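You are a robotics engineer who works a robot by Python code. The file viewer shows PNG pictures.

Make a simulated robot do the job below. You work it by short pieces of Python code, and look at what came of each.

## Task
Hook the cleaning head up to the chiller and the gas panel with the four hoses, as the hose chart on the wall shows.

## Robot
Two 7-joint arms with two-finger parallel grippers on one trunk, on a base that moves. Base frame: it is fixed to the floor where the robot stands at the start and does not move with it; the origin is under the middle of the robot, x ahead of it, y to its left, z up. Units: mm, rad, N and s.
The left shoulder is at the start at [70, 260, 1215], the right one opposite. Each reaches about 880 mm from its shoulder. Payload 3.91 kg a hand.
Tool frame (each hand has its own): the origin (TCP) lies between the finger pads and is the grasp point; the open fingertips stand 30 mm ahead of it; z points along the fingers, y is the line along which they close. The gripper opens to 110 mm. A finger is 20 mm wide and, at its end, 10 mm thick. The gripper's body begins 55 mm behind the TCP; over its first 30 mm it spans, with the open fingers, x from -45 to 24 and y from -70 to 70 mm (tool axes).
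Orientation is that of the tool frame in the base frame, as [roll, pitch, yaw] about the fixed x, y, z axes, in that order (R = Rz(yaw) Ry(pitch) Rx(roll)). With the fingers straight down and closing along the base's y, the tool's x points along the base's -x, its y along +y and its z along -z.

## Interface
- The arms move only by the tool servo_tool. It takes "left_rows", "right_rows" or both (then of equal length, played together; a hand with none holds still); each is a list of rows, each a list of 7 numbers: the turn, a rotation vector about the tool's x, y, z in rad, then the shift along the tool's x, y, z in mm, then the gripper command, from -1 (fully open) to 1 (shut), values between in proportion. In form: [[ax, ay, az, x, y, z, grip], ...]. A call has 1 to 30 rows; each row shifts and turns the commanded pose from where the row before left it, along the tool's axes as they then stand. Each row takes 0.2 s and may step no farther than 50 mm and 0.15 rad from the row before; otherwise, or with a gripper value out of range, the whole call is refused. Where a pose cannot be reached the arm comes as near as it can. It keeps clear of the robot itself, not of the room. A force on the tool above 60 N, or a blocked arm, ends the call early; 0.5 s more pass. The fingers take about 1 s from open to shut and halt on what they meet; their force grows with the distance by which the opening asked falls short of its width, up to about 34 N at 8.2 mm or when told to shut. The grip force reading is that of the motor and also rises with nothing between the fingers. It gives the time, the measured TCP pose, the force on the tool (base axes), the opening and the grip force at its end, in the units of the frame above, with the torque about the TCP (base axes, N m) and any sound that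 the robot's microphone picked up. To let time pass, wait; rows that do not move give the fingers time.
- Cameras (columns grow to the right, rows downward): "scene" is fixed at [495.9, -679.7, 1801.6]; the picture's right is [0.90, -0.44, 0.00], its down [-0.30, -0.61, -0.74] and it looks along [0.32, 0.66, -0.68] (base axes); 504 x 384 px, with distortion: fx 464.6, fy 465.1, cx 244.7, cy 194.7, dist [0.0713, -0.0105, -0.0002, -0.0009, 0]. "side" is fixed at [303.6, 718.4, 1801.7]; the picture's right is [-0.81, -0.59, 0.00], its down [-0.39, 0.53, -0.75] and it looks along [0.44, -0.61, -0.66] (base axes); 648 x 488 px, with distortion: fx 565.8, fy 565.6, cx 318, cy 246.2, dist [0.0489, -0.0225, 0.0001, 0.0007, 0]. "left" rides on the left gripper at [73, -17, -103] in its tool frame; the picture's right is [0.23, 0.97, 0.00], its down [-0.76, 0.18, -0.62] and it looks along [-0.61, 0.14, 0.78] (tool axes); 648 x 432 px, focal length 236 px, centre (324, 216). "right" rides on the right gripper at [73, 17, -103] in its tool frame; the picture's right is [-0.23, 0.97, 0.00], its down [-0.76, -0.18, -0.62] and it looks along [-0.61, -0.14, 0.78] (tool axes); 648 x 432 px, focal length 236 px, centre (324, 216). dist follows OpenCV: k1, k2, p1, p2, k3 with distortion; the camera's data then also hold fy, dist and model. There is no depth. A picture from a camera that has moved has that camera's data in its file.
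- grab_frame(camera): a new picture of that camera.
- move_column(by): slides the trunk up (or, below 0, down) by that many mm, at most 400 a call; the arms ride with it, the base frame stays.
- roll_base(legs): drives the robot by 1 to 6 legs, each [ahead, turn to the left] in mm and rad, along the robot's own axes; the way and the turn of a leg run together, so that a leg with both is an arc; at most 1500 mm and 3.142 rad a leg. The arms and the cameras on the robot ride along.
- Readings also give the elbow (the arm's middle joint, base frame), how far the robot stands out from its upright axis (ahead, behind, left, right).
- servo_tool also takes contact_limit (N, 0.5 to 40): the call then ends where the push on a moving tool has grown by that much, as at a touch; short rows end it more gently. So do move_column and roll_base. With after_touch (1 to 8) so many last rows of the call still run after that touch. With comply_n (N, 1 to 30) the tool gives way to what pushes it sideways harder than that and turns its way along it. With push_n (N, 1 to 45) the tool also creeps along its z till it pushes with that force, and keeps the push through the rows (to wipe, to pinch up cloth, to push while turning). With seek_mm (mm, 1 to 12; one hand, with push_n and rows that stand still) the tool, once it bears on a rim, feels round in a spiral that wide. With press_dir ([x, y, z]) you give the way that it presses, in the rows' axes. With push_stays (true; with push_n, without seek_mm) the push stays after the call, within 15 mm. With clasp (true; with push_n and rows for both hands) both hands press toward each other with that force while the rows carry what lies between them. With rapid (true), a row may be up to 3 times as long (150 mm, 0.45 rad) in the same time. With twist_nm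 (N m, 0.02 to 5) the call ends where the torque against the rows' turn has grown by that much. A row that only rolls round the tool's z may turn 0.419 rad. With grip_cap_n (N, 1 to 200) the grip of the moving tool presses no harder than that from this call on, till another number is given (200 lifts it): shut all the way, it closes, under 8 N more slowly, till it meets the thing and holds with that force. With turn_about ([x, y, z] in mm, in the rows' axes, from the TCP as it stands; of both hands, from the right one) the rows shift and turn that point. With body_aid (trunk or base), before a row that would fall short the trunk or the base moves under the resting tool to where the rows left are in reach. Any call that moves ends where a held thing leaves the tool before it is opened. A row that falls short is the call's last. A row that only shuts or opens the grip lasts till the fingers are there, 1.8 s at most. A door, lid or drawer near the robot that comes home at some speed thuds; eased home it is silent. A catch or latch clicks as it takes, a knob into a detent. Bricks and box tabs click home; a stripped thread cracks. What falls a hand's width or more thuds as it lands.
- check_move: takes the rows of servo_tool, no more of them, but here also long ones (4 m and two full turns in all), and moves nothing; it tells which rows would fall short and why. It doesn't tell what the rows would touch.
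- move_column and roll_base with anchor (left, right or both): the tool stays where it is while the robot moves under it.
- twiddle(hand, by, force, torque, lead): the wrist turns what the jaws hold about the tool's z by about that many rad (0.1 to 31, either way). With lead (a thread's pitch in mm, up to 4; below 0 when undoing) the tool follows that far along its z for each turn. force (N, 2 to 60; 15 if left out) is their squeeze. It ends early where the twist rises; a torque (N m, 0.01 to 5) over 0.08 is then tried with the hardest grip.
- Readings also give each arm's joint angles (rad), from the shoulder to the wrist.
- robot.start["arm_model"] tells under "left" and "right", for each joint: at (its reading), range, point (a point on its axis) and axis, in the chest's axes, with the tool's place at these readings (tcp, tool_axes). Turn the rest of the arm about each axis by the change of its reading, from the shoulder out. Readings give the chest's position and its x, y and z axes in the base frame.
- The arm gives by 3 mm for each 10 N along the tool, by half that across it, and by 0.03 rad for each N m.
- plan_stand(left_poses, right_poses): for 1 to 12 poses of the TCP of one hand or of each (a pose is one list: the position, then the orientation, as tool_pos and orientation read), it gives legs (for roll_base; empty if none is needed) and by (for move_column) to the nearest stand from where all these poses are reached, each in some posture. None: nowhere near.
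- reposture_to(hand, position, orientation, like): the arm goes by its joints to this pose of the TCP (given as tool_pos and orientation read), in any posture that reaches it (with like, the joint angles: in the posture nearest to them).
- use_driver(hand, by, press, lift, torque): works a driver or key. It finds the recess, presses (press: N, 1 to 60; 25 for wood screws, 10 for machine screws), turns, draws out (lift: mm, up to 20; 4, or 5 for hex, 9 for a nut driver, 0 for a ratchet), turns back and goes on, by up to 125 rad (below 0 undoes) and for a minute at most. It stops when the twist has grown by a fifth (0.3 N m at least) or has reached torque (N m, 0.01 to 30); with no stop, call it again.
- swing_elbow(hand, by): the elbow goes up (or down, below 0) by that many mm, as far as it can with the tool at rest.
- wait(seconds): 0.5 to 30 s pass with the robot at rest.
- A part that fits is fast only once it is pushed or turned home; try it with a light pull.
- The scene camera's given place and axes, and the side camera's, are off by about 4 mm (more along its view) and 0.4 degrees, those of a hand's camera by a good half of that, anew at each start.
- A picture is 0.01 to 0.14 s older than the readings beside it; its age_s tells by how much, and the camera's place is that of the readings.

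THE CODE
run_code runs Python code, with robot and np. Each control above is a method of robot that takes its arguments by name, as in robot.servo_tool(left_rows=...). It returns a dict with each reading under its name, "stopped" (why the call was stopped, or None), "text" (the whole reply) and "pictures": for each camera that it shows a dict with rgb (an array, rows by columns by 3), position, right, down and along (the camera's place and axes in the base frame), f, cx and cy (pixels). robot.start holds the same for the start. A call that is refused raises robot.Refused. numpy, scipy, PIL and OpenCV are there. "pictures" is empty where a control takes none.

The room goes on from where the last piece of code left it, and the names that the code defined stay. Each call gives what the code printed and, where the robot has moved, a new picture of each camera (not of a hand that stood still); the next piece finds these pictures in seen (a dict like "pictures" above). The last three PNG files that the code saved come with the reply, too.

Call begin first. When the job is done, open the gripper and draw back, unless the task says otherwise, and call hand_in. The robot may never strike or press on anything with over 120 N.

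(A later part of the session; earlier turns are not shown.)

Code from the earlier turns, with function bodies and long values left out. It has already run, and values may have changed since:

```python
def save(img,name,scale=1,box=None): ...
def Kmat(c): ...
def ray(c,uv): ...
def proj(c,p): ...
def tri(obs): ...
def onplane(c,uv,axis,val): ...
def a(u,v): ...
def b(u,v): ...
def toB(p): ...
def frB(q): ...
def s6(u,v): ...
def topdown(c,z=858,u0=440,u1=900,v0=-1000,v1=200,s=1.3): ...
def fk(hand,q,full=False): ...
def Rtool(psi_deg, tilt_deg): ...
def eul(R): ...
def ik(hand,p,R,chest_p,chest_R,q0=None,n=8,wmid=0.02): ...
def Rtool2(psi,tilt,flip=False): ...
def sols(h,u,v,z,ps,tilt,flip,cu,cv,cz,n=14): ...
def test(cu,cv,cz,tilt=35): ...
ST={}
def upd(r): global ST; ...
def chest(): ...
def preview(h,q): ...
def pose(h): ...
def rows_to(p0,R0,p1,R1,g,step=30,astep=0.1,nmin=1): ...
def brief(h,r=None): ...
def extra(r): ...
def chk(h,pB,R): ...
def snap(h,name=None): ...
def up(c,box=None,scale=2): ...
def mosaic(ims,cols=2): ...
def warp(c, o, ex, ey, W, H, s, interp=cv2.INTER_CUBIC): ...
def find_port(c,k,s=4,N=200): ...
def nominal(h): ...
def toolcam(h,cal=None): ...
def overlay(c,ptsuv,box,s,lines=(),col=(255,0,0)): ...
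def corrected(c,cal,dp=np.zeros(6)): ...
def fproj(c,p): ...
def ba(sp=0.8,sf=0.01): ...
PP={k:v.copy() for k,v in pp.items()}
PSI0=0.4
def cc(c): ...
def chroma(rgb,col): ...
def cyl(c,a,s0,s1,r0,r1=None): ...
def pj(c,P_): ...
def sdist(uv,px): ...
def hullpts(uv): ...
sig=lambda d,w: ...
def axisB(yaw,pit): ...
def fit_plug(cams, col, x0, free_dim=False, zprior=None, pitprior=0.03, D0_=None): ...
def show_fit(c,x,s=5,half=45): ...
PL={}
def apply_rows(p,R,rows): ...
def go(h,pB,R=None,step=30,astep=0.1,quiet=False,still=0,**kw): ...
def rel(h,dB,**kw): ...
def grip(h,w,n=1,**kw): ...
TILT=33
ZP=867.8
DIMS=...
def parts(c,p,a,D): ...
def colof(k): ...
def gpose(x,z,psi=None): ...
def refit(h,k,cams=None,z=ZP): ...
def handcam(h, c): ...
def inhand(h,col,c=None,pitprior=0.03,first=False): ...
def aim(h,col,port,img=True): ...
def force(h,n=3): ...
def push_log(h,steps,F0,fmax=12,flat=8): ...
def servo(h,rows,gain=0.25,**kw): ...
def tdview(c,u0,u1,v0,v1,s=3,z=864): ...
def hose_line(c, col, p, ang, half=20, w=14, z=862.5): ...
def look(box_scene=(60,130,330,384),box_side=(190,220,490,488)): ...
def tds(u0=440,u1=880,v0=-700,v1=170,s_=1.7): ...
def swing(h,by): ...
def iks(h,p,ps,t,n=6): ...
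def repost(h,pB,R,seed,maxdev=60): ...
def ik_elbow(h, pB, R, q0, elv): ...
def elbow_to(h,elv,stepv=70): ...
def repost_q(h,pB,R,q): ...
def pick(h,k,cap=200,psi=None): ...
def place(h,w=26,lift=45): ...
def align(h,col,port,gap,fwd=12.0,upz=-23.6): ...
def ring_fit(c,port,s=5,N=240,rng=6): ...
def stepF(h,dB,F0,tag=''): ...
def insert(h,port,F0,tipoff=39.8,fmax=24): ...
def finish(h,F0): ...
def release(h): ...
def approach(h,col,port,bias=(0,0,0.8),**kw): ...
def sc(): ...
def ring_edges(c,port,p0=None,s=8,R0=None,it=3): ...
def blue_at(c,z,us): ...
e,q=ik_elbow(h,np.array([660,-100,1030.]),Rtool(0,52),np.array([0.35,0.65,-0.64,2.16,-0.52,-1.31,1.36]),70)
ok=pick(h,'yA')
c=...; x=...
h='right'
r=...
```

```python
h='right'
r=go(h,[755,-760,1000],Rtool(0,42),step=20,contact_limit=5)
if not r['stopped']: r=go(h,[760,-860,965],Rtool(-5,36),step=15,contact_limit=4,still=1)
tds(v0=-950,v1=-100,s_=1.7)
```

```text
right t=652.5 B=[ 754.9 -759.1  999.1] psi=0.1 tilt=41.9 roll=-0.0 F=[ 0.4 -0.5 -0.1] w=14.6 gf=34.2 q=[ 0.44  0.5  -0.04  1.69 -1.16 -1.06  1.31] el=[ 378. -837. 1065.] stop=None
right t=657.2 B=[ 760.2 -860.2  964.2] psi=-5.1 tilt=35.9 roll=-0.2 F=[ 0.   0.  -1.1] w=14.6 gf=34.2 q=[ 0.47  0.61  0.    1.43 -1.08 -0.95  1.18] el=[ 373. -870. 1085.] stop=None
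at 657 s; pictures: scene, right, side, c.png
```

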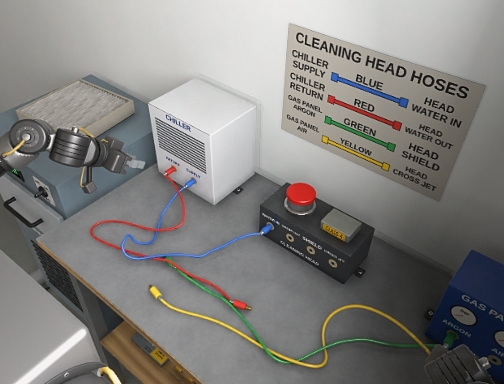

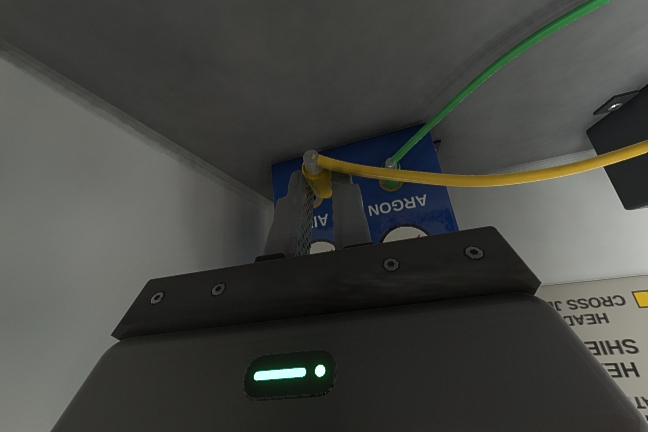

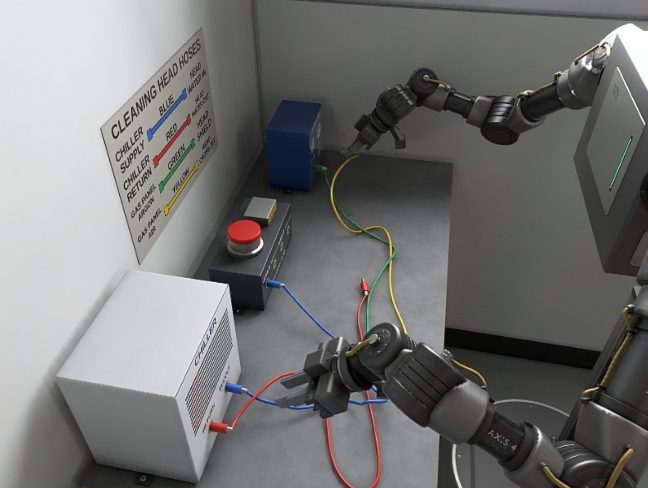

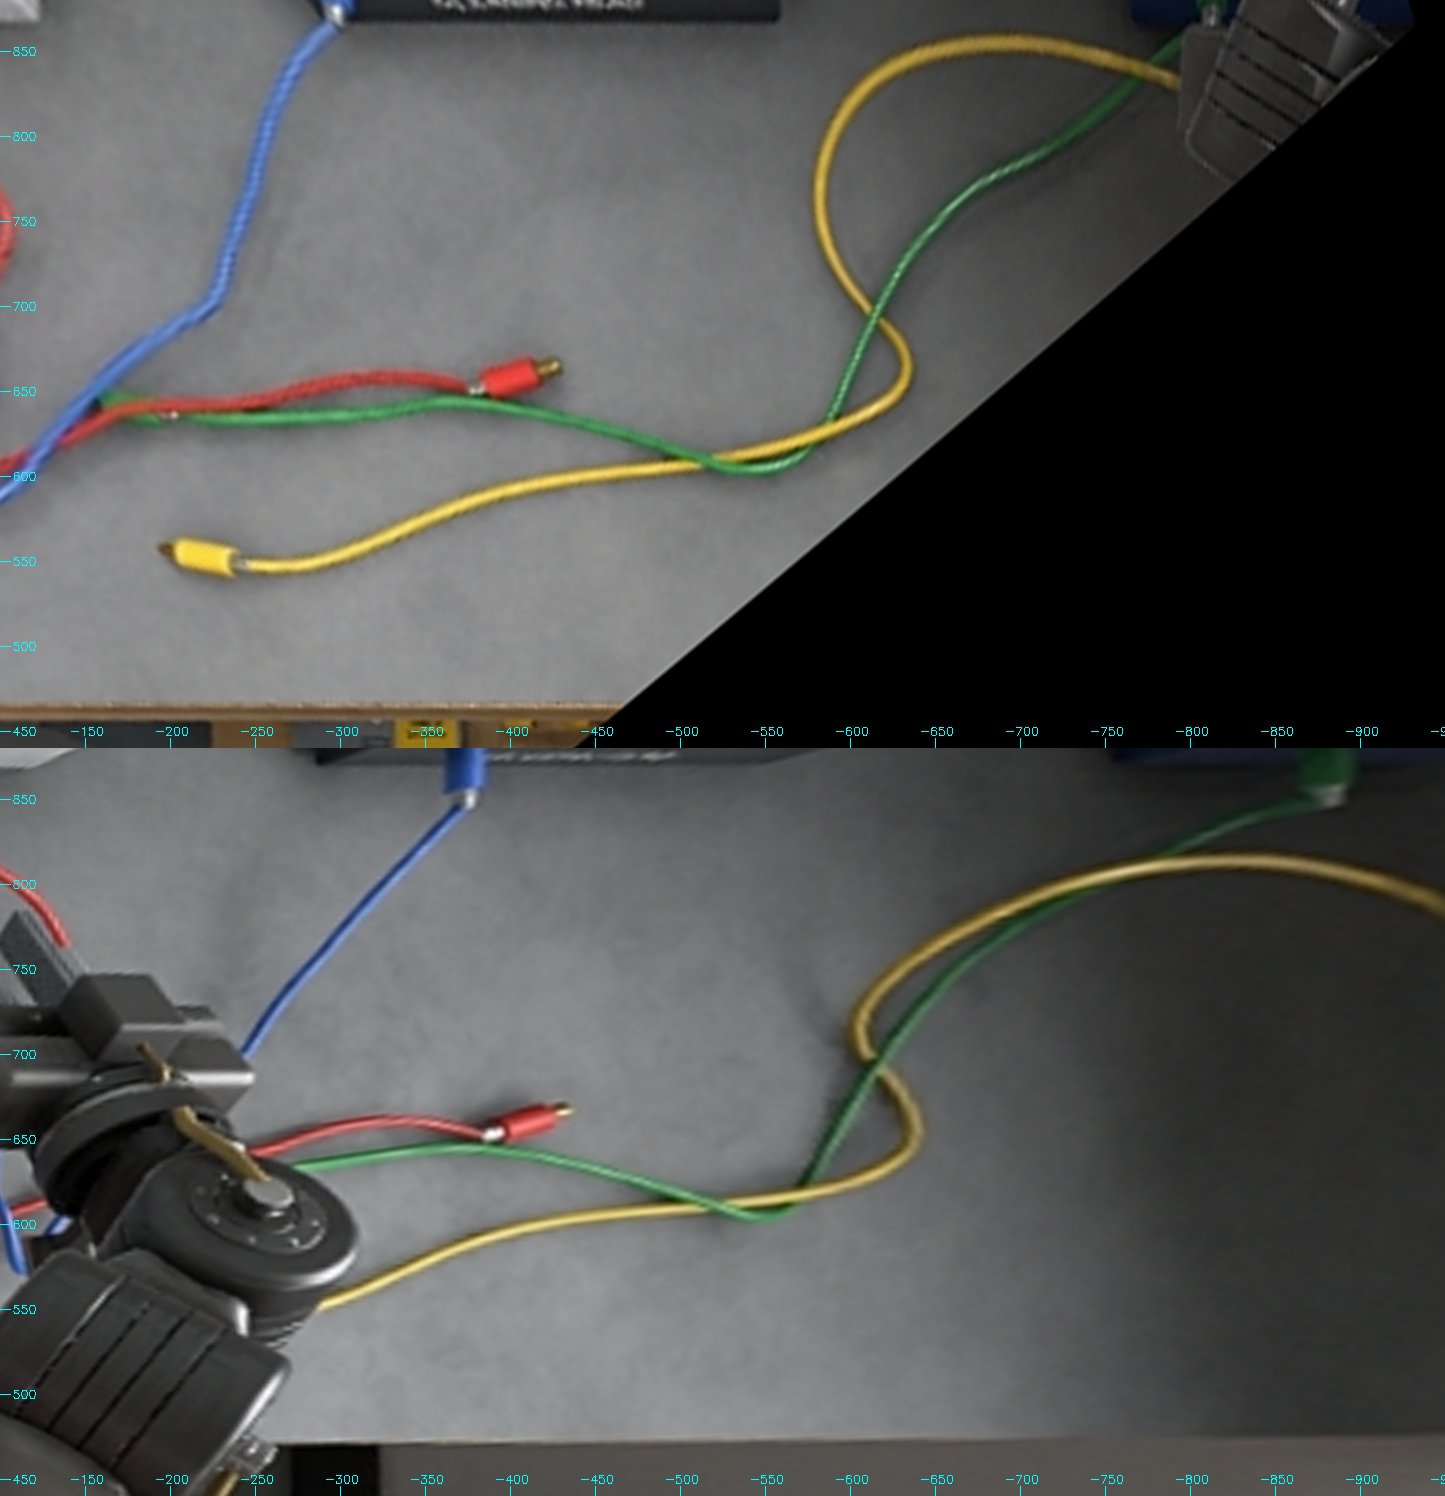

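```python
def ring_fit2(c,port,**kw):
    gas=port in('argon','air','h3','h4')
    P0,_=ring_fit_old(c,port)
    try:
        P,im=ring_edges(c,port,p0=[PP[port][1]-P0[1],PP[port][2]-P0[2]],R0=10.15 if gas else 10.9)
        return P,im
    except Exception as e:
        print('edge fit failed',e);return ring_fit_old(c,port)
if 'ring_fit_old' not in globals(): ring_fit_old=ring_fit
ring_fit=ring_fit2
h='right'
swing(h,-30)
r=go(h,[795,-897.5,940],Rtool(PSI0,TILT),step=10,contact_limit=5,still=3)
if not r['stopped']:
    c,x=inhand(h,'yellow');show_fit(c,x,7,50).save('b.png')
    ring_edges(c,'air',R0=10.15)
s=robot.grab_frame(camera='side')['pictures']['side'];up(s,(250,40,560,240),4).save('c.png')
```

```text
right t=662.0 B=[ 761.3 -859.1  964. ] psi=-4.9 tilt=35.9 roll=-0.0 F=[-0.3  0.5 -0.5] w=14.6 gf=33.9 q=[ 0.45  0.45  0.26  1.42 -1.1  -1.1   0.94] el=[ 382. -826. 1059.] stop=None
right t=665.1 B=[ 795.9 -898.3  941.5] psi=0.1 tilt=33.1 roll=-0.1 F=[ 0.2  0.  -0.3] w=14.6 gf=34.2 q=[ 0.59  0.53  0.15  1.07 -0.96 -0.93  0.69] el=[ 413. -846. 1093.] stop=None
in hand: fwd 9.6 lat -0.5 up -23.7 dyaw -0.7 pitch 0.6
air [ 873.    -896.603  913.048] R 10.15 n 29
at 667 s; pictures: scene, right, side, b.png, c.png
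```

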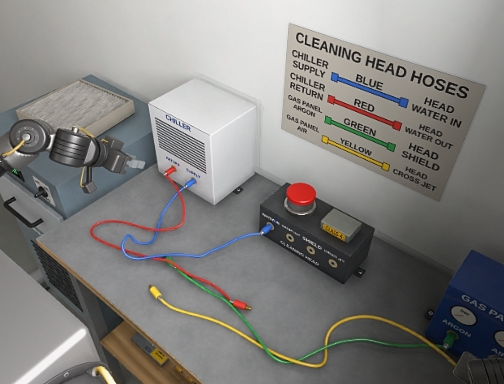

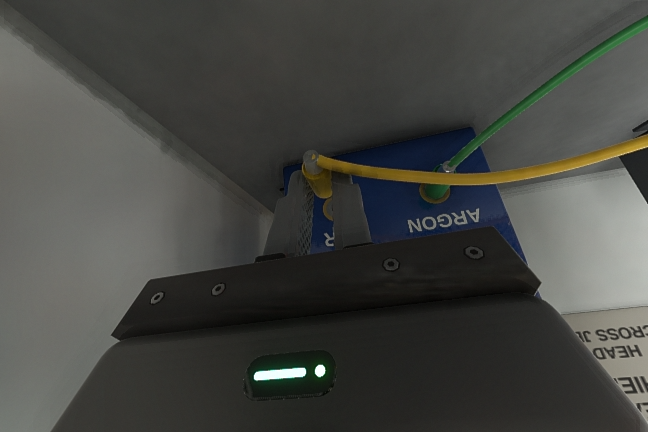

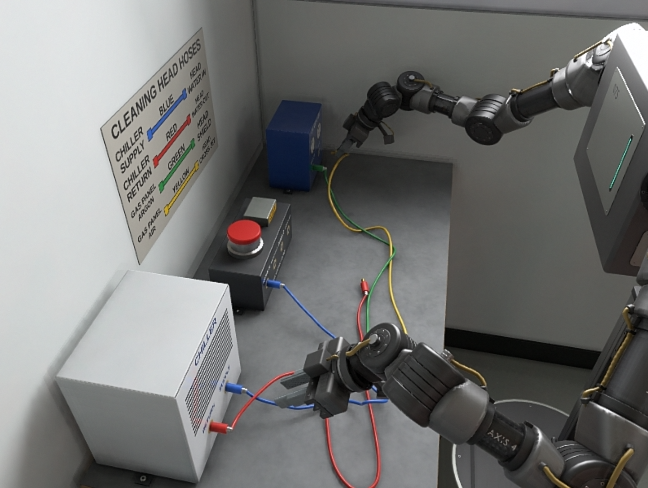

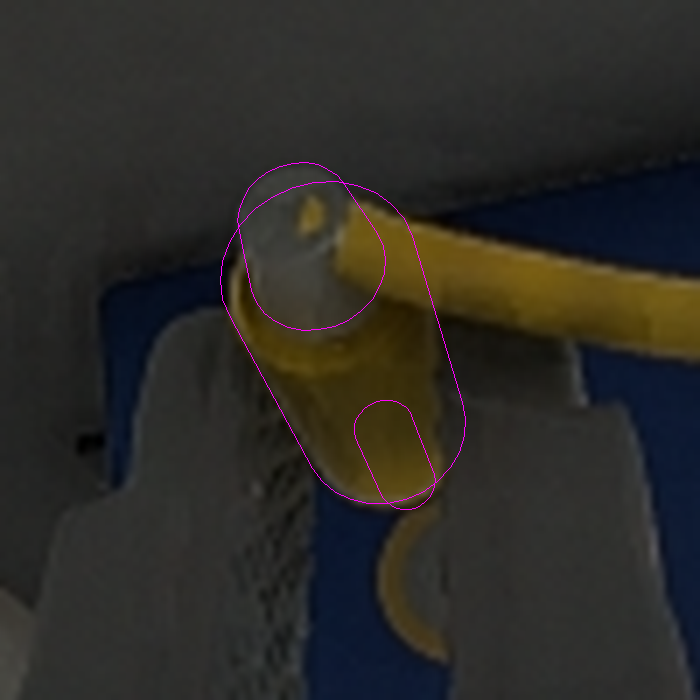

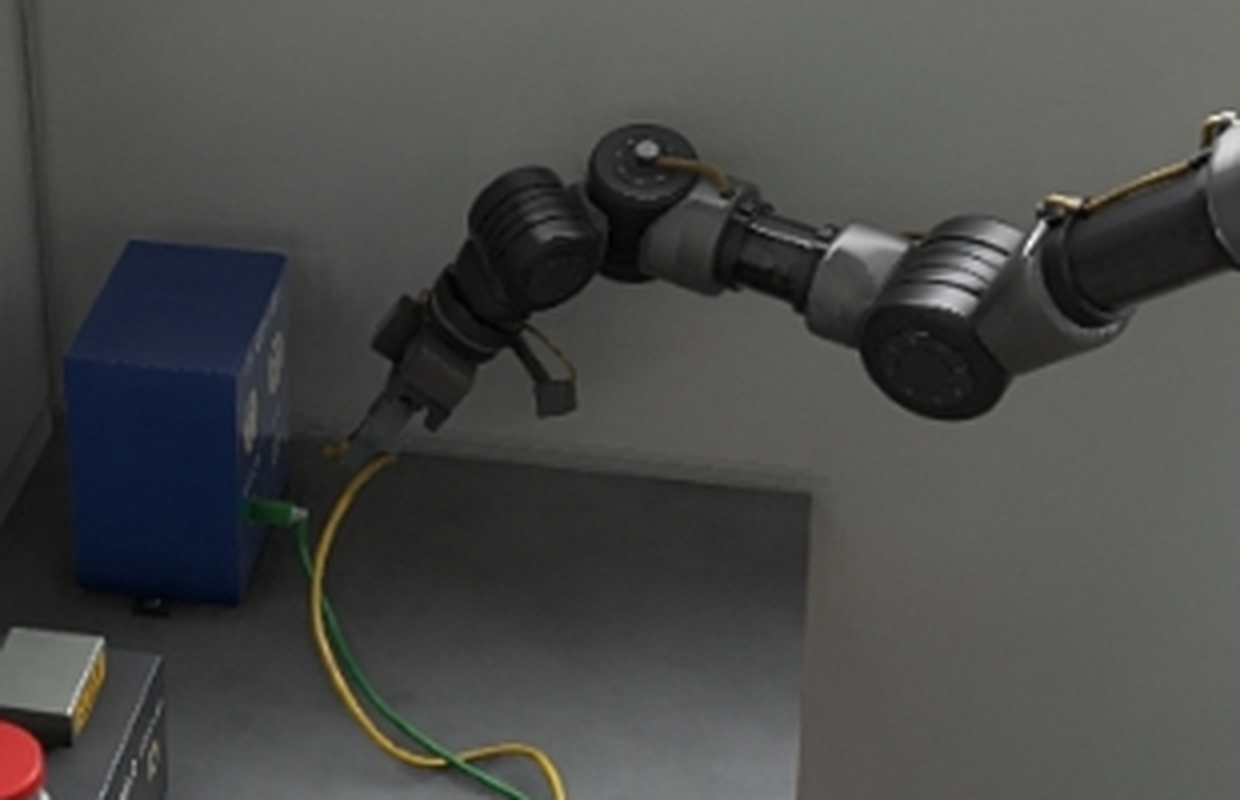

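```python
h='right'
PP['air'][1]=-896.8;PP['air'][2]=913.8
d=approach(h,'yellow','air',fwd=11.0,bias=(0,0,0.3))
print(d);brief(h)
```

```text
air [ 873.    -896.726  913.085] R 10.15 n 29
port seen [ 873.    -896.726  913.085] tip [ 834.484 -897.426  916.775] d [38.516  0.63  -3.69 ]
air [ 873.    -897.936  914.651] R 10.15 n 35
port seen [ 873.    -897.936  914.651] tip [ 863.    -896.796  913.385] d [10.    -1.182  1.266]
air [ 873.    -898.554  914.305] R 10.15 n 26
port seen [ 873.    -898.554  914.305] tip [ 867.    -897.978  914.951] d [ 6.    -0.618 -0.646]
[-0.    -0.618 -0.346]
right t=672.1 B=[ 827.4 -897.1  939.3] psi=0.2 tilt=33.1 roll=-0.1 F=[-0.1 -0.7 -0.9] w=14.6 gf=33.8 q=[ 0.7   0.52  0.07  0.9  -0.84 -0.88  0.58] el=[ 439. -841. 1115.] stop=None
at 672 s; pictures: scene, right, side, a.png
```

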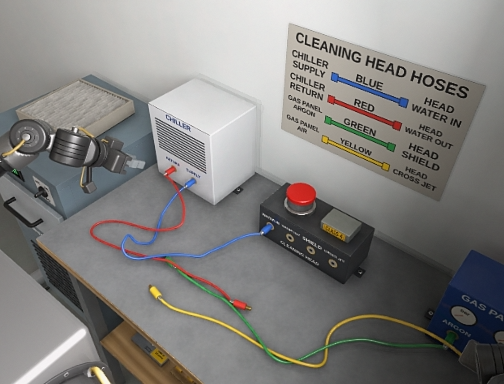

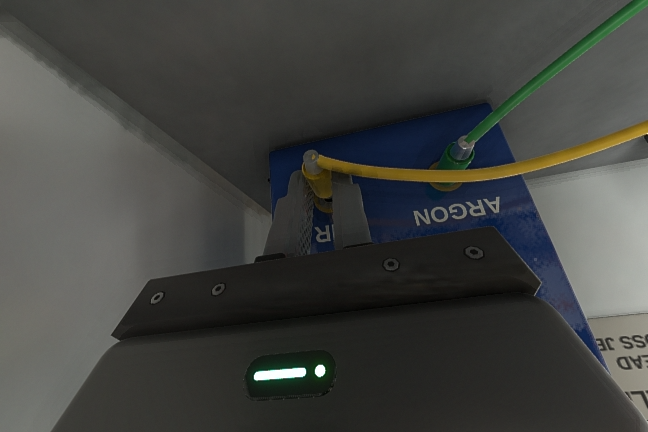

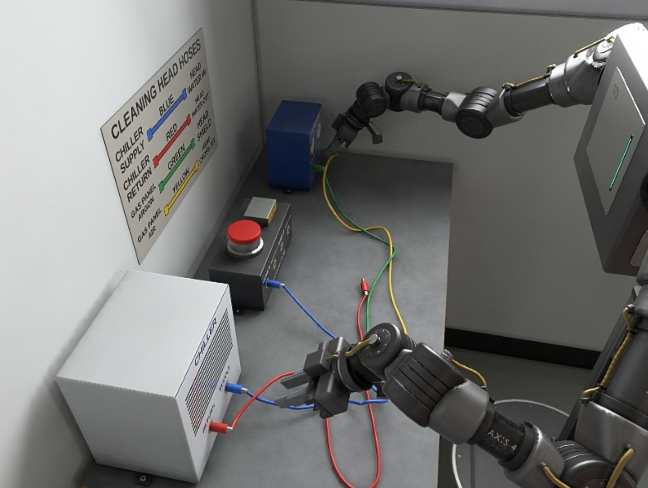

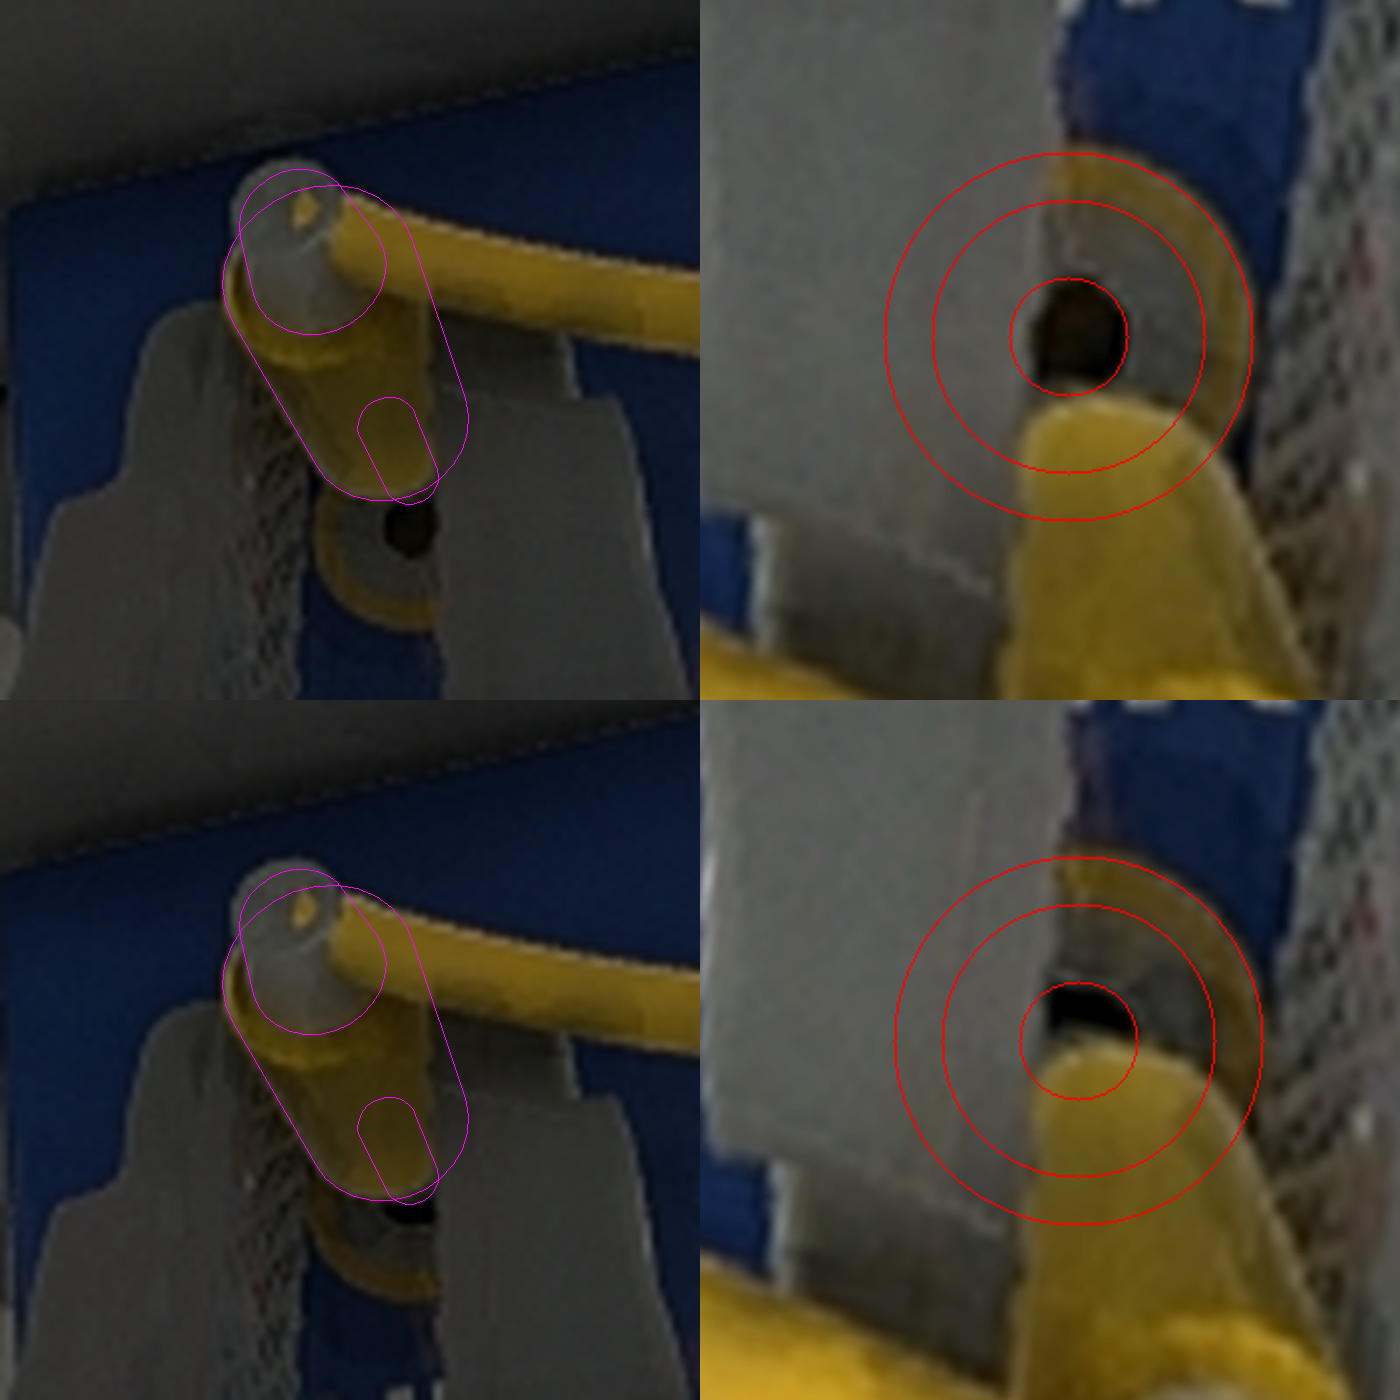

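```python
h='right'
rel(h,[0,-0.2,-0.3],step=2,still=3,gain=0,quiet=True)
F0=force(h,5);print(F0)
ok=insert(h,'air',F0,tipoff=39.2)
if ok: held=finish(h,F0)
c=snap(h);up(c,(230,110,420,270),5).save('a.png')
```

```text
[ 1.544  0.517 -0.6  ]
0 cmd [ 829.3 -898.4  938.3] meas [ 829.2 -898.6  936.1] F [-1.  -0.3  0.8] w 14.6
1 cmd [ 830.8 -898.4  938.3] meas [ 830.9 -896.1  937.9] F [-1.2 -0.1  0.2] w 14.6
2 cmd [ 832.3 -898.4  938.3] meas [ 832.2 -896.5  937.6] F [-1.5 -1.4  1. ] w 14.6
3 cmd [ 833.8 -898.4  938.3] meas [ 833.5 -897.1  937. ] F [-2.8 -0.1  0.6] w 14.6
4 cmd [ 835.3 -898.4  938.3] meas [ 835.8 -896.5  938.4] F [-2.4 -0.2  2. ] w 14.6
5 cmd [ 836.8 -898.4  938.6] meas [ 836.4 -897.8  937.8] F [-4.9 -0.6  1.3] w 14.6
6 cmd [ 838.3 -898.4  938.6] meas [ 836.9 -896.6  939.1] F [-5.1  1.6  2.5] w 14.6
7 cmd [ 839.8 -898.1  938.9] meas [ 836.9 -896.5  939.1] F [-5.6 -0.8  1.3] w 14.6
8 cmd [ 841.3 -898.1  938.9] meas [ 839.4 -896.6  938.9] F [-5.9 -0.2  1.5] w 14.6
9 cmd [ 842.8 -898.1  939.2] meas [ 840.7 -897.6  939.6] F [-6.2  0.3 -0.2] w 14.6
10 cmd [ 844.3 -898.1  939.2] meas [ 841.3 -897.6  939.7] F [-9.   0.1 -0.1] w 14.6
11 cmd [ 845.8 -898.1  939.2] meas [ 840.5 -896.5  938.9] F [-11.5   0.4   2.3] w 14.6
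12 cmd [ 847.3 -898.1  939.5] meas [ 840.9 -896.6  939. ] F [-13.    1.4   2.5] w 14.6
13 cmd [ 848.8 -898.1  939.9] meas [ 842.  -895.6  939.3] F [-14.3   0.9   1.2] w 14.6
14 cmd [ 850.3 -898.1  939.9] meas [ 842.9 -896.1  938.7] F [-17.2   1.9   2.1] w 14.6
  >> heard: snap
15 cmd [ 851.8 -897.8  940.2] meas [ 846.3 -896.8  937.8] F [-11.6   1.5  -0.8] w 14.6
SNAP at depth 12.5
seat cmd [ 853.  -897.8  940.2] meas [ 846.5 -896.7  937.8] F [-15.    1.7   0.1] w 14.6
seat cmd [ 854.2 -897.7  940.2] meas [ 846.4 -896.8  937.8] F [-15.7   3.7   1.3] w 14.6
seat cmd [ 855.4 -897.7  940.2] meas [ 846.5 -896.7  937.8] F [-20.1   3.5   2.6] w 14.6
ease cmd [ 847.3 -897.8  940.2] meas [ 846.2 -896.7  937.4] F [-2.2  2.1 -1.7] w 14.6
pull cmd [ 845.8 -897.8  940.2] meas [ 846.1 -896.7  937.4] F [-1.2  2.3 -2. ] w 14.6
pull cmd [ 844.3 -897.8  940.2] meas [ 846.1 -896.7  937.3] F [ 2.7  1.1 -1.3] w 14.6
pull cmd [ 842.8 -897.8  940.2] meas [ 846.  -897.2  938.6] F [ 4.8  0.6 -2.4] w 14.6
held True
neutral cmd [ 845.3 -897.8  940.2] meas [ 846.  -897.2  938.7] F [ 1.7 -0.  -1.4] w 14.6
at 707 s; pictures: scene, right, side, a.png
```

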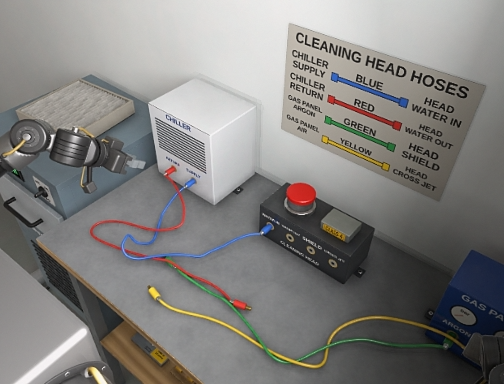

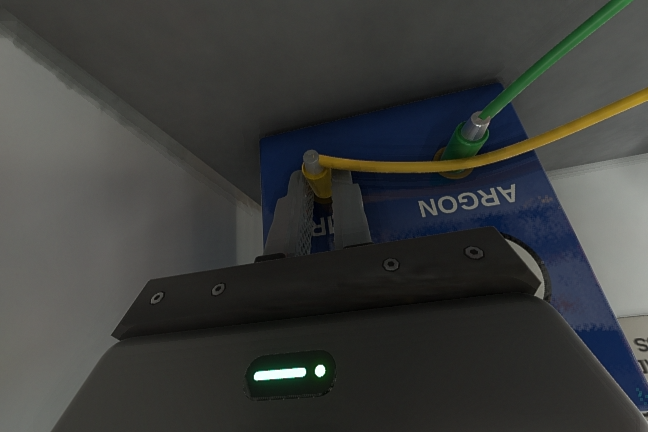

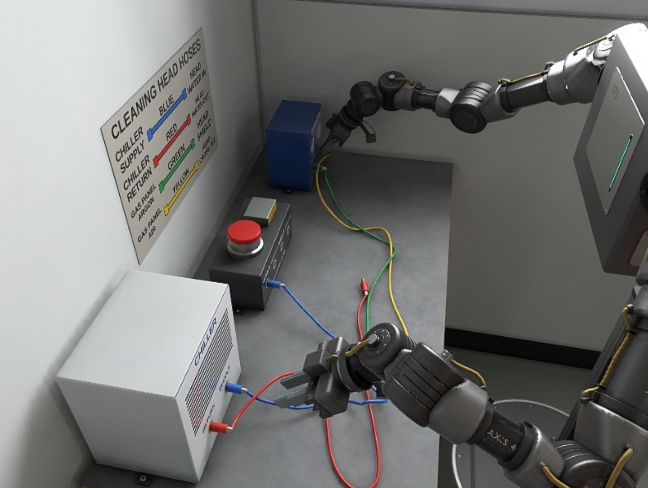

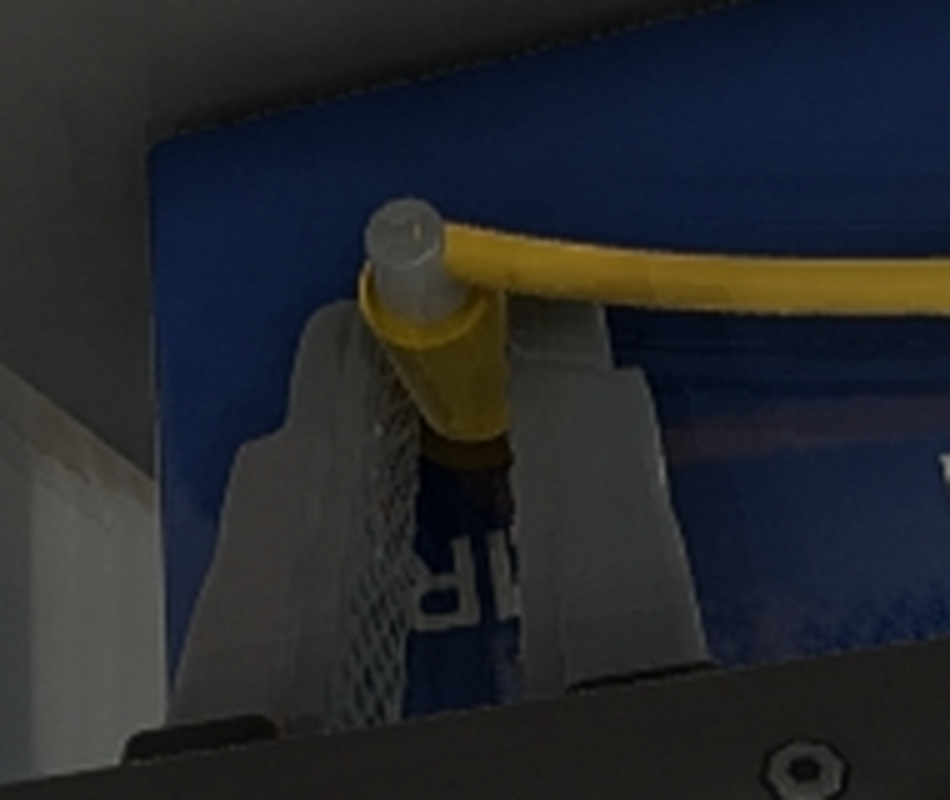

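```python
h='right'
def release2(h):
    grip(h,26,2);rel(h,[-4,0,24],step=5,quiet=True,contact_limit=6);rel(h,[-42,0,22],step=12,still=2)
    return snap(h)
c=release2(h);up(c,(200,60,520,280),4).save('a.png')
go(h,[740,-720,1010],Rtool(5,42),step=25,still=1)
go(h,[640,-420,1000],Rtool(35,42),step=25,still=1)
iks(h,[635,-320,892],85,33);iks(h,[560,-470,900],85,33);iks(h,[530,-430,900],95,33)
tds(v0=-950,v1=-100,s_=1.7)
```

```text
right t=707.9 B=[ 846.2 -895.8  939.4] psi=0.3 tilt=33.0 roll=0.1 F=[ 0.2 -0.4  0.4] w=25.5 gf=0.0 q=[ 0.77  0.51  0.03  0.78 -0.78 -0.85  0.51] el=[ 457. -835. 1135.] stop=None
right t=710.8 B=[ 801.5 -897.4  985.4] psi=0.3 tilt=33.0 roll=0.1 F=[ 0.1  0.5 -0.9] w=25.5 gf=0.1 q=[ 0.66  0.52  0.22  1.11 -1.13 -1.03  0.78] el=[ 430. -849. 1109.] stop=None
right t=713.1 B=[ 738.8 -718.5 1009.8] psi=5.2 tilt=42.1 roll=0.1 F=[ 0.5 -0.4 -0.1] w=25.5 gf=0.0 q=[ 0.44  0.39  0.06  1.77 -1.38 -1.12  1.36] el=[ 385. -796. 1045.] stop=None
right t=716.3 B=[ 639.2 -422.  1000.9] psi=35.2 tilt=42.0 roll=-0.1 F=[-0.2 -0.8  0.2] w=25.5 gf=0.0 q=[ 0.75  0.33 -0.95  1.96 -1.25 -1.06  1.83] el=[ 465. -751. 1093.] stop=None
right [635, -320, 892] 85 33 0.55 [ 1.04  0.15 -1.51  1.31 -0.85 -0.23  1.  ] [ 530. -676. 1159.]
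right [560, -470, 900] 85 33 0.63 [ 0.95  0.59 -1.5   1.84 -0.84 -0.32  1.03] [ 477. -837. 1160.]
right [530, -430, 900] 95 33 0.61 [ 0.99  0.49 -1.57  1.83 -0.86 -0.3   0.99] [ 497. -802. 1160.]
at 716 s; pictures: scene, right, side, a.png, c.png
```

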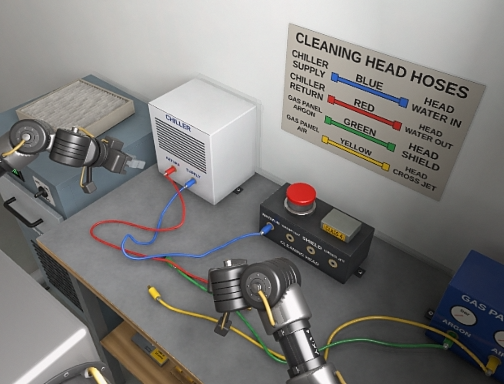

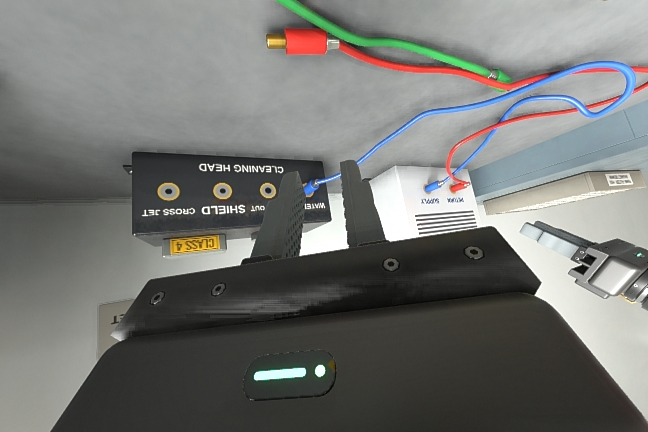

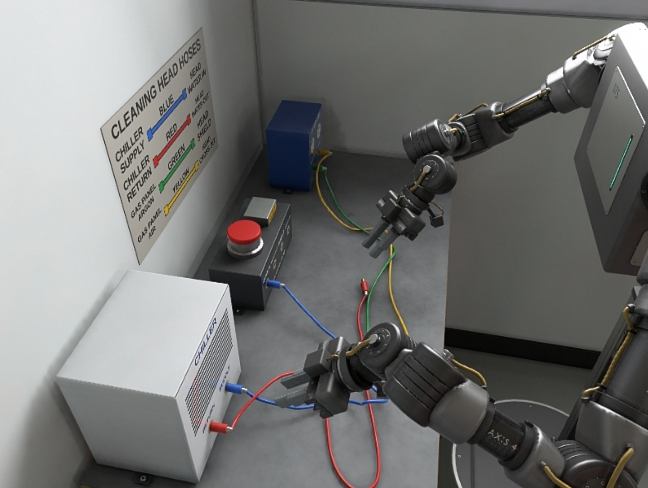

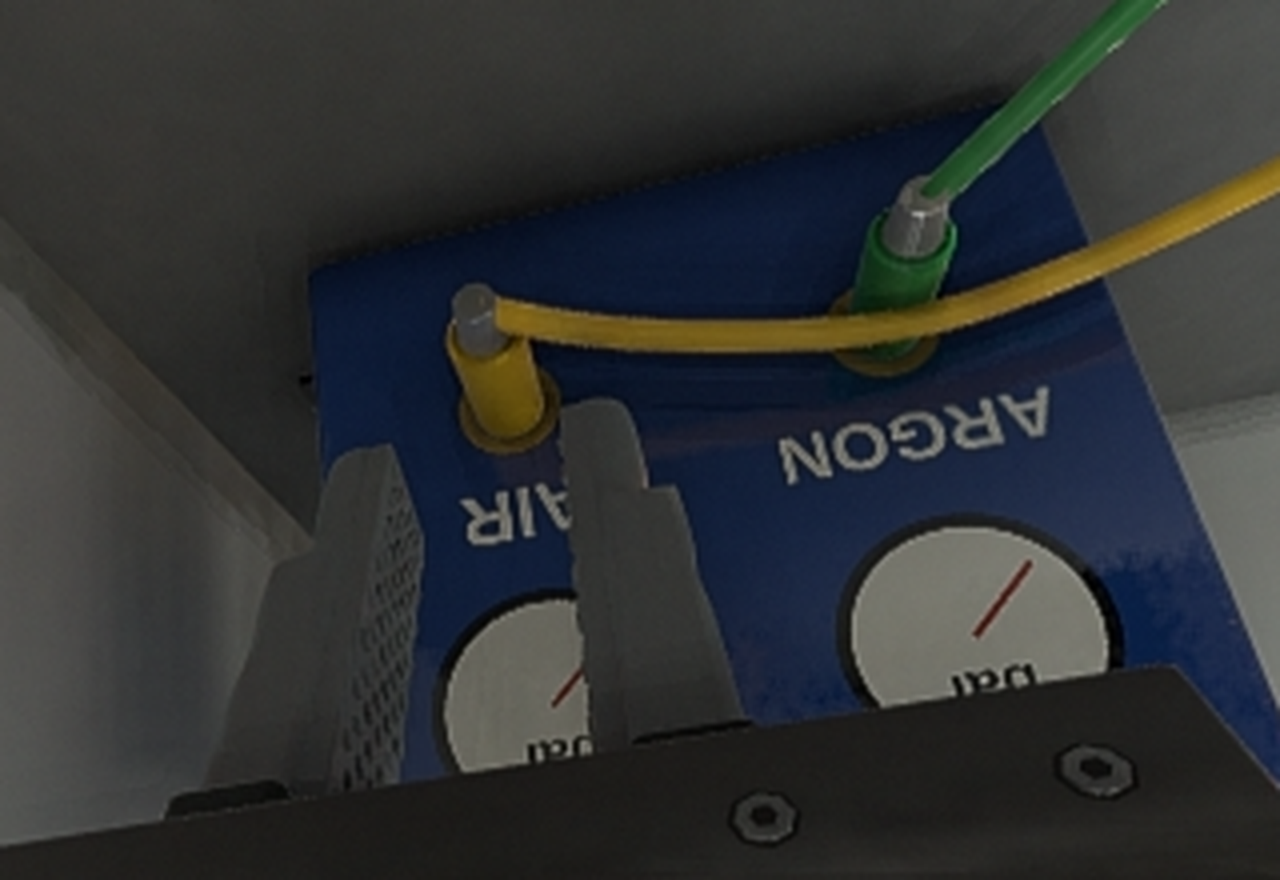

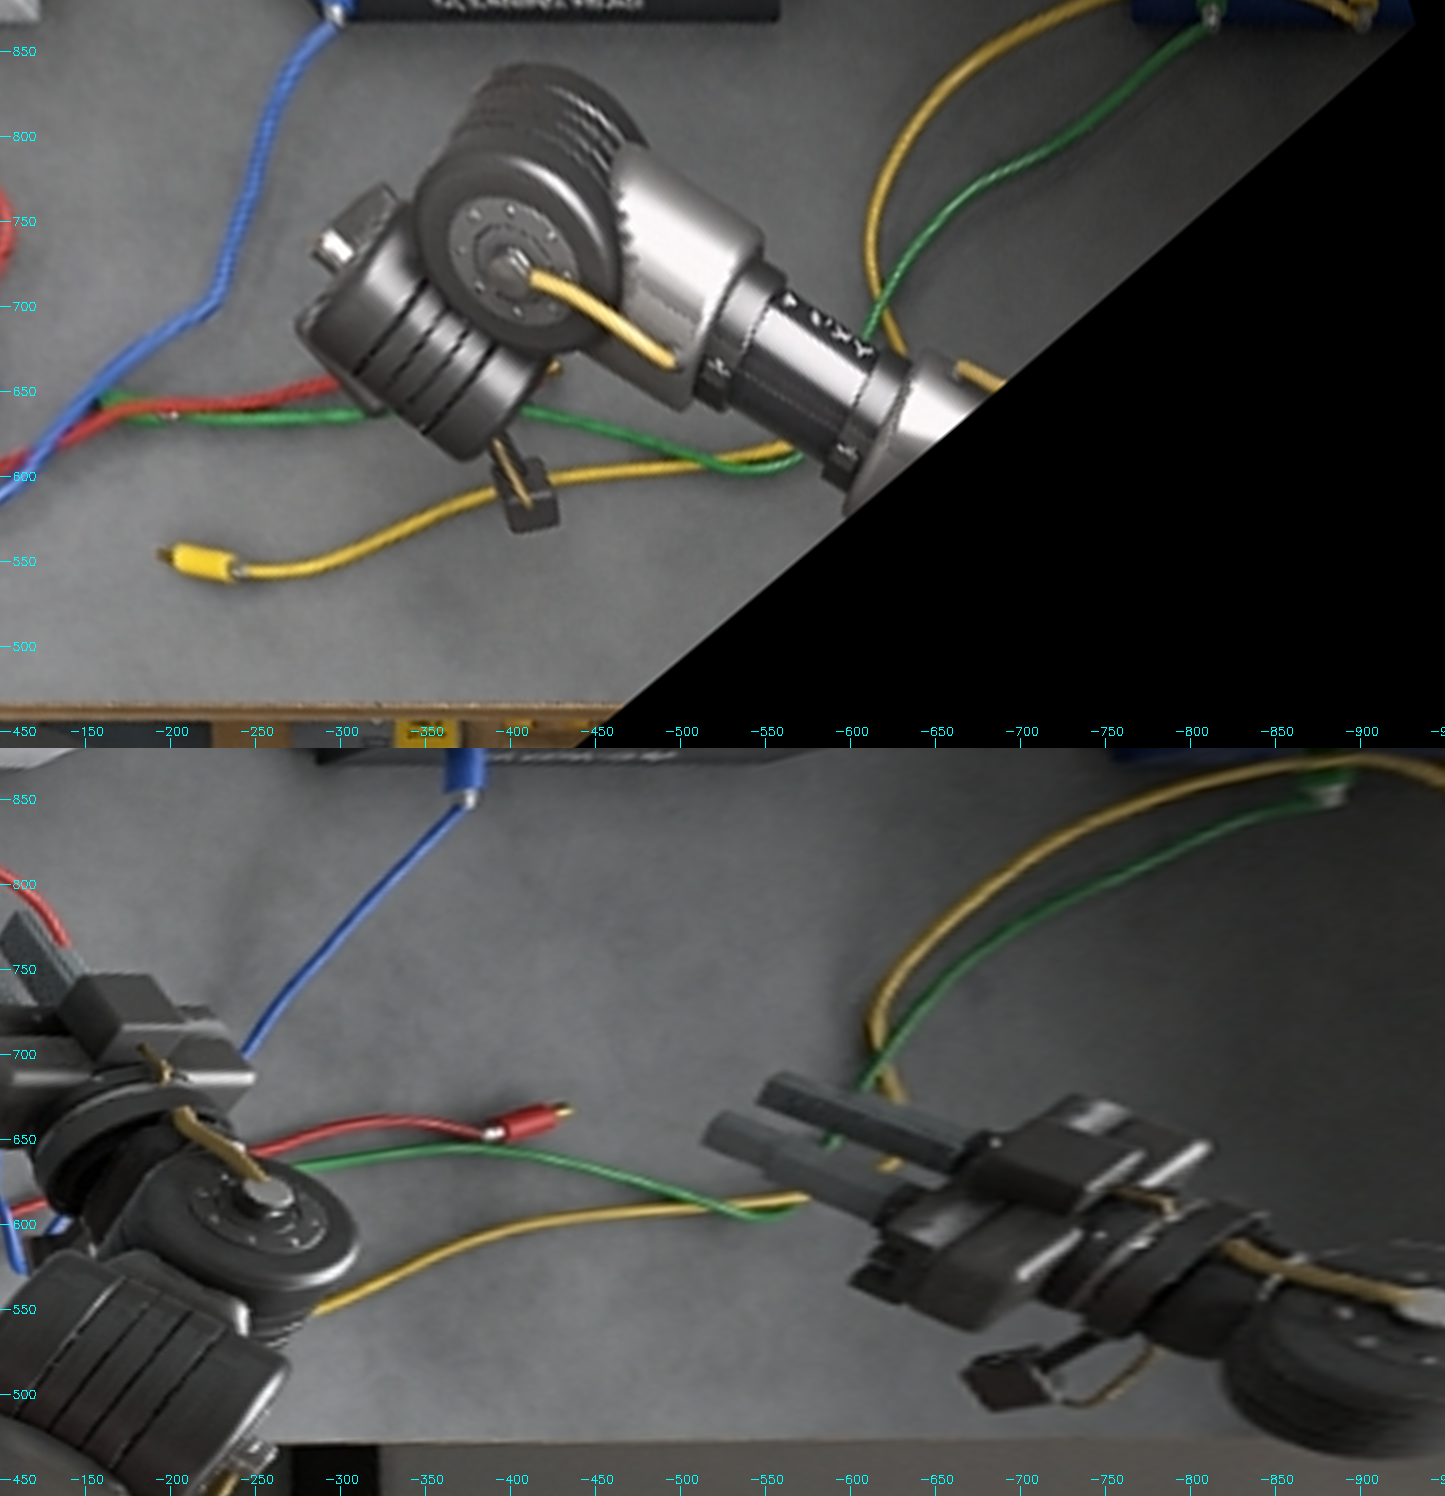

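```python
h='right'
swing(h,45)
go(h,[632,-335,960],Rtool(70,35),step=20,astep=0.08,quiet=True)
go(h,[635,-335,935],Rtool(90,33),step=12,astep=0.08,still=2)
c=cc(snap(h));tdview(c,540,720,-420,-140,4.5,862.5).save('b.png')
qg,ag=hose_line(c,'green',[636,-315],90,half=14,w=12)
qr,ar=hose_line(c,'red',[657,-315],90,half=14,w=12)
```

```text
right t=717.3 B=[ 639.4 -418.6  998.9] psi=35.1 tilt=42.0 roll=0.2 F=[-0.4  0.5 -0.2] w=25.5 gf=0.0 q=[ 0.9   0.39 -1.18  1.97 -1.11 -1.    1.93] el=[ 493. -766. 1134.] stop=None
right t=721.1 B=[ 634.8 -335.8  936.2] psi=90.0 tilt=33.3 roll=-0.2 F=[-0.2  0.4  1.1] w=25.5 gf=0.1 q=[ 1.03  0.19 -1.33  1.39 -1.05 -0.25  0.94] el=[ 533. -693. 1161.] stop=None
hose [ 638.064 -315.     862.5  ] 96.8 rows 1.0 width 6.5
hose [ 658.376 -315.     862.5  ] 95.3 rows 1.0 width 7.1
at 721 s; pictures: scene, right, side, b.png
```

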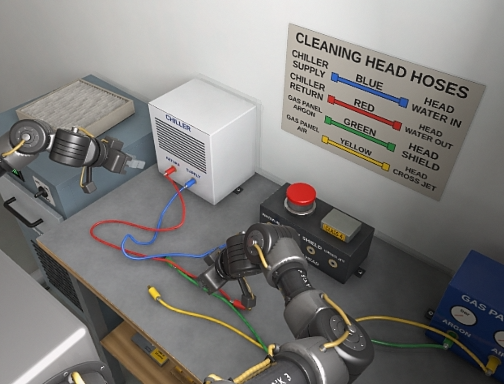

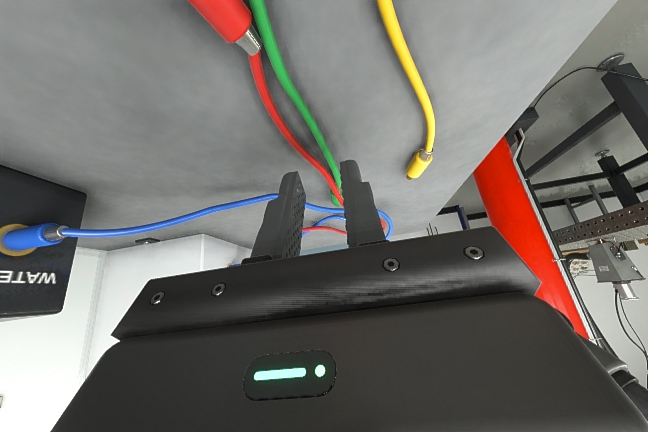

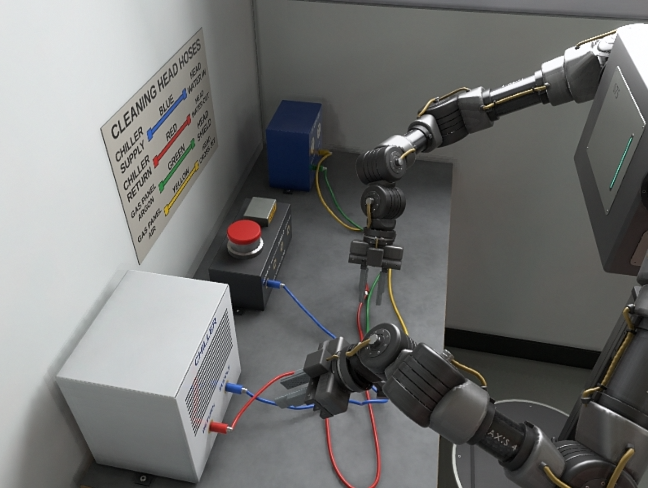

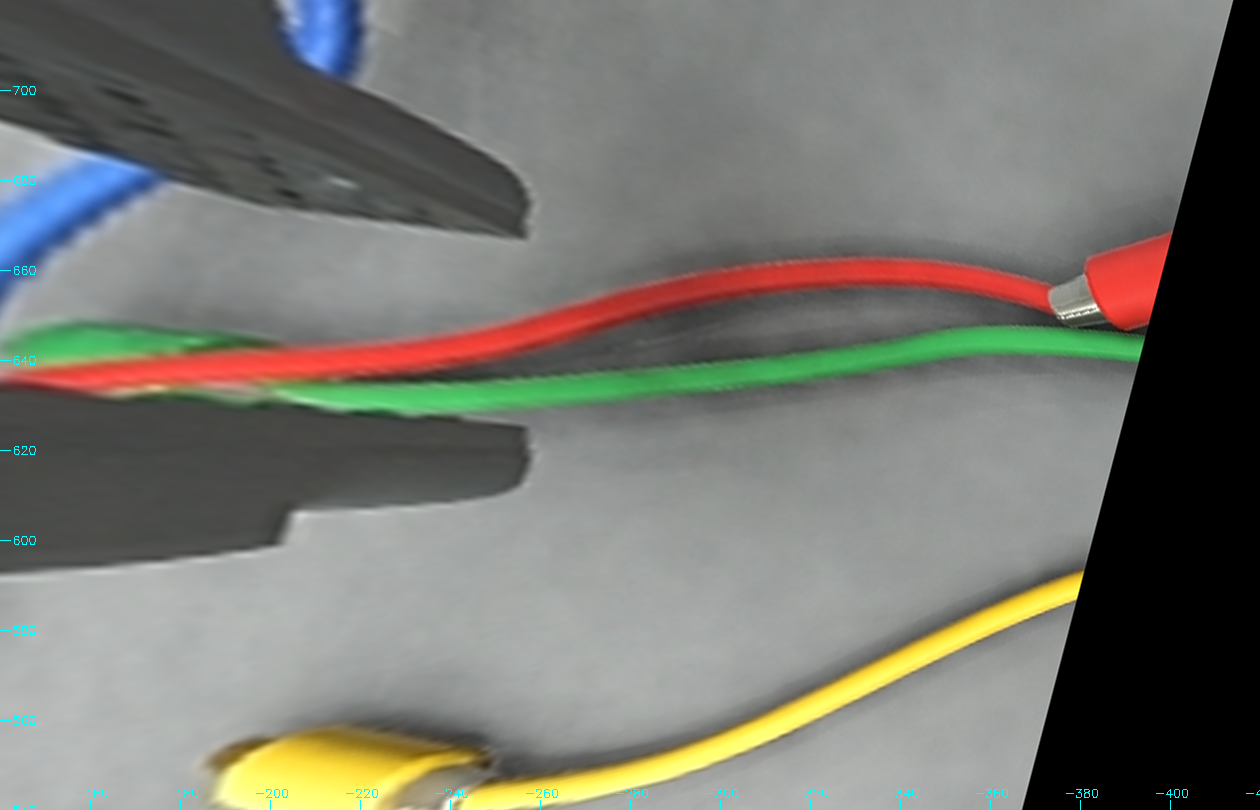

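```python
h='right'
grip(h,18,2)
R=Rtool(96,33)
go(h,[635.8,-328,902],R,step=10,still=2)
c=cc(snap(h));up(c,(230,60,420,260),5).save('a.png')
r=go(h,[635.8,-328,891.5],R,step=2,still=2,contact_limit=4)
if not r['stopped']:
    grip(h,0,2,grip_cap_n=17)
    if 4<ST[h+'_width']<7:
        r=go(h,[630,-335,899],Rtool(96,33),step=3,contact_limit=5,quiet=True)
        r=go(h,[595,-370,899],Rtool(98,33),step=6,contact_limit=5,still=2)
tds(v0=-750,v1=50,s_=1.8)
```

```text
right t=721.8 B=[ 635.  -335.5  935.9] psi=90.0 tilt=33.3 roll=-0.2 F=[-0.3  0.7  0.3] w=18.7 gf=0.1 q=[ 1.03  0.19 -1.33  1.39 -1.05 -0.25  0.94] el=[ 531. -692. 1162.] stop=None
right t=723.1 B=[ 635.4 -327.4  901.4] psi=96.2 tilt=33.0 roll=-0.3 F=[ 0.4 -0.6  0.1] w=18.7 gf=0.0 q=[ 1.02  0.13 -1.38  1.23 -1.01 -0.16  0.76] el=[ 529. -670. 1156.] stop=None
right t=725.2 B=[ 635.7 -328.1  891.8] psi=96.1 tilt=33.0 roll=-0.3 F=[-0.   0.2  0.6] w=18.7 gf=0.3 q=[ 1.    0.13 -1.39  1.2  -0.99 -0.16  0.74] el=[ 527. -665. 1151.] stop=None
right t=726.4 B=[ 635.9 -328.3  892.1] psi=96.1 tilt=33.0 roll=0.3 F=[0.2 0.9 0.7] w=5.0 gf=34.3 q=[ 1.01  0.12 -1.39  1.19 -1.   -0.15  0.74] el=[ 524. -667. 1152.] stop=None
right t=730.1 B=[ 594.8 -370.3  899.4] psi=98.1 tilt=33.0 roll=0.3 F=[0.4 0.6 0.2] w=5.2 gf=18.3 q=[ 0.98  0.28 -1.4   1.48 -1.02 -0.2   0.82] el=[ 520. -725. 1147.] stop=None
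at 730 s; pictures: scene, right, side, a.png, c.png
```

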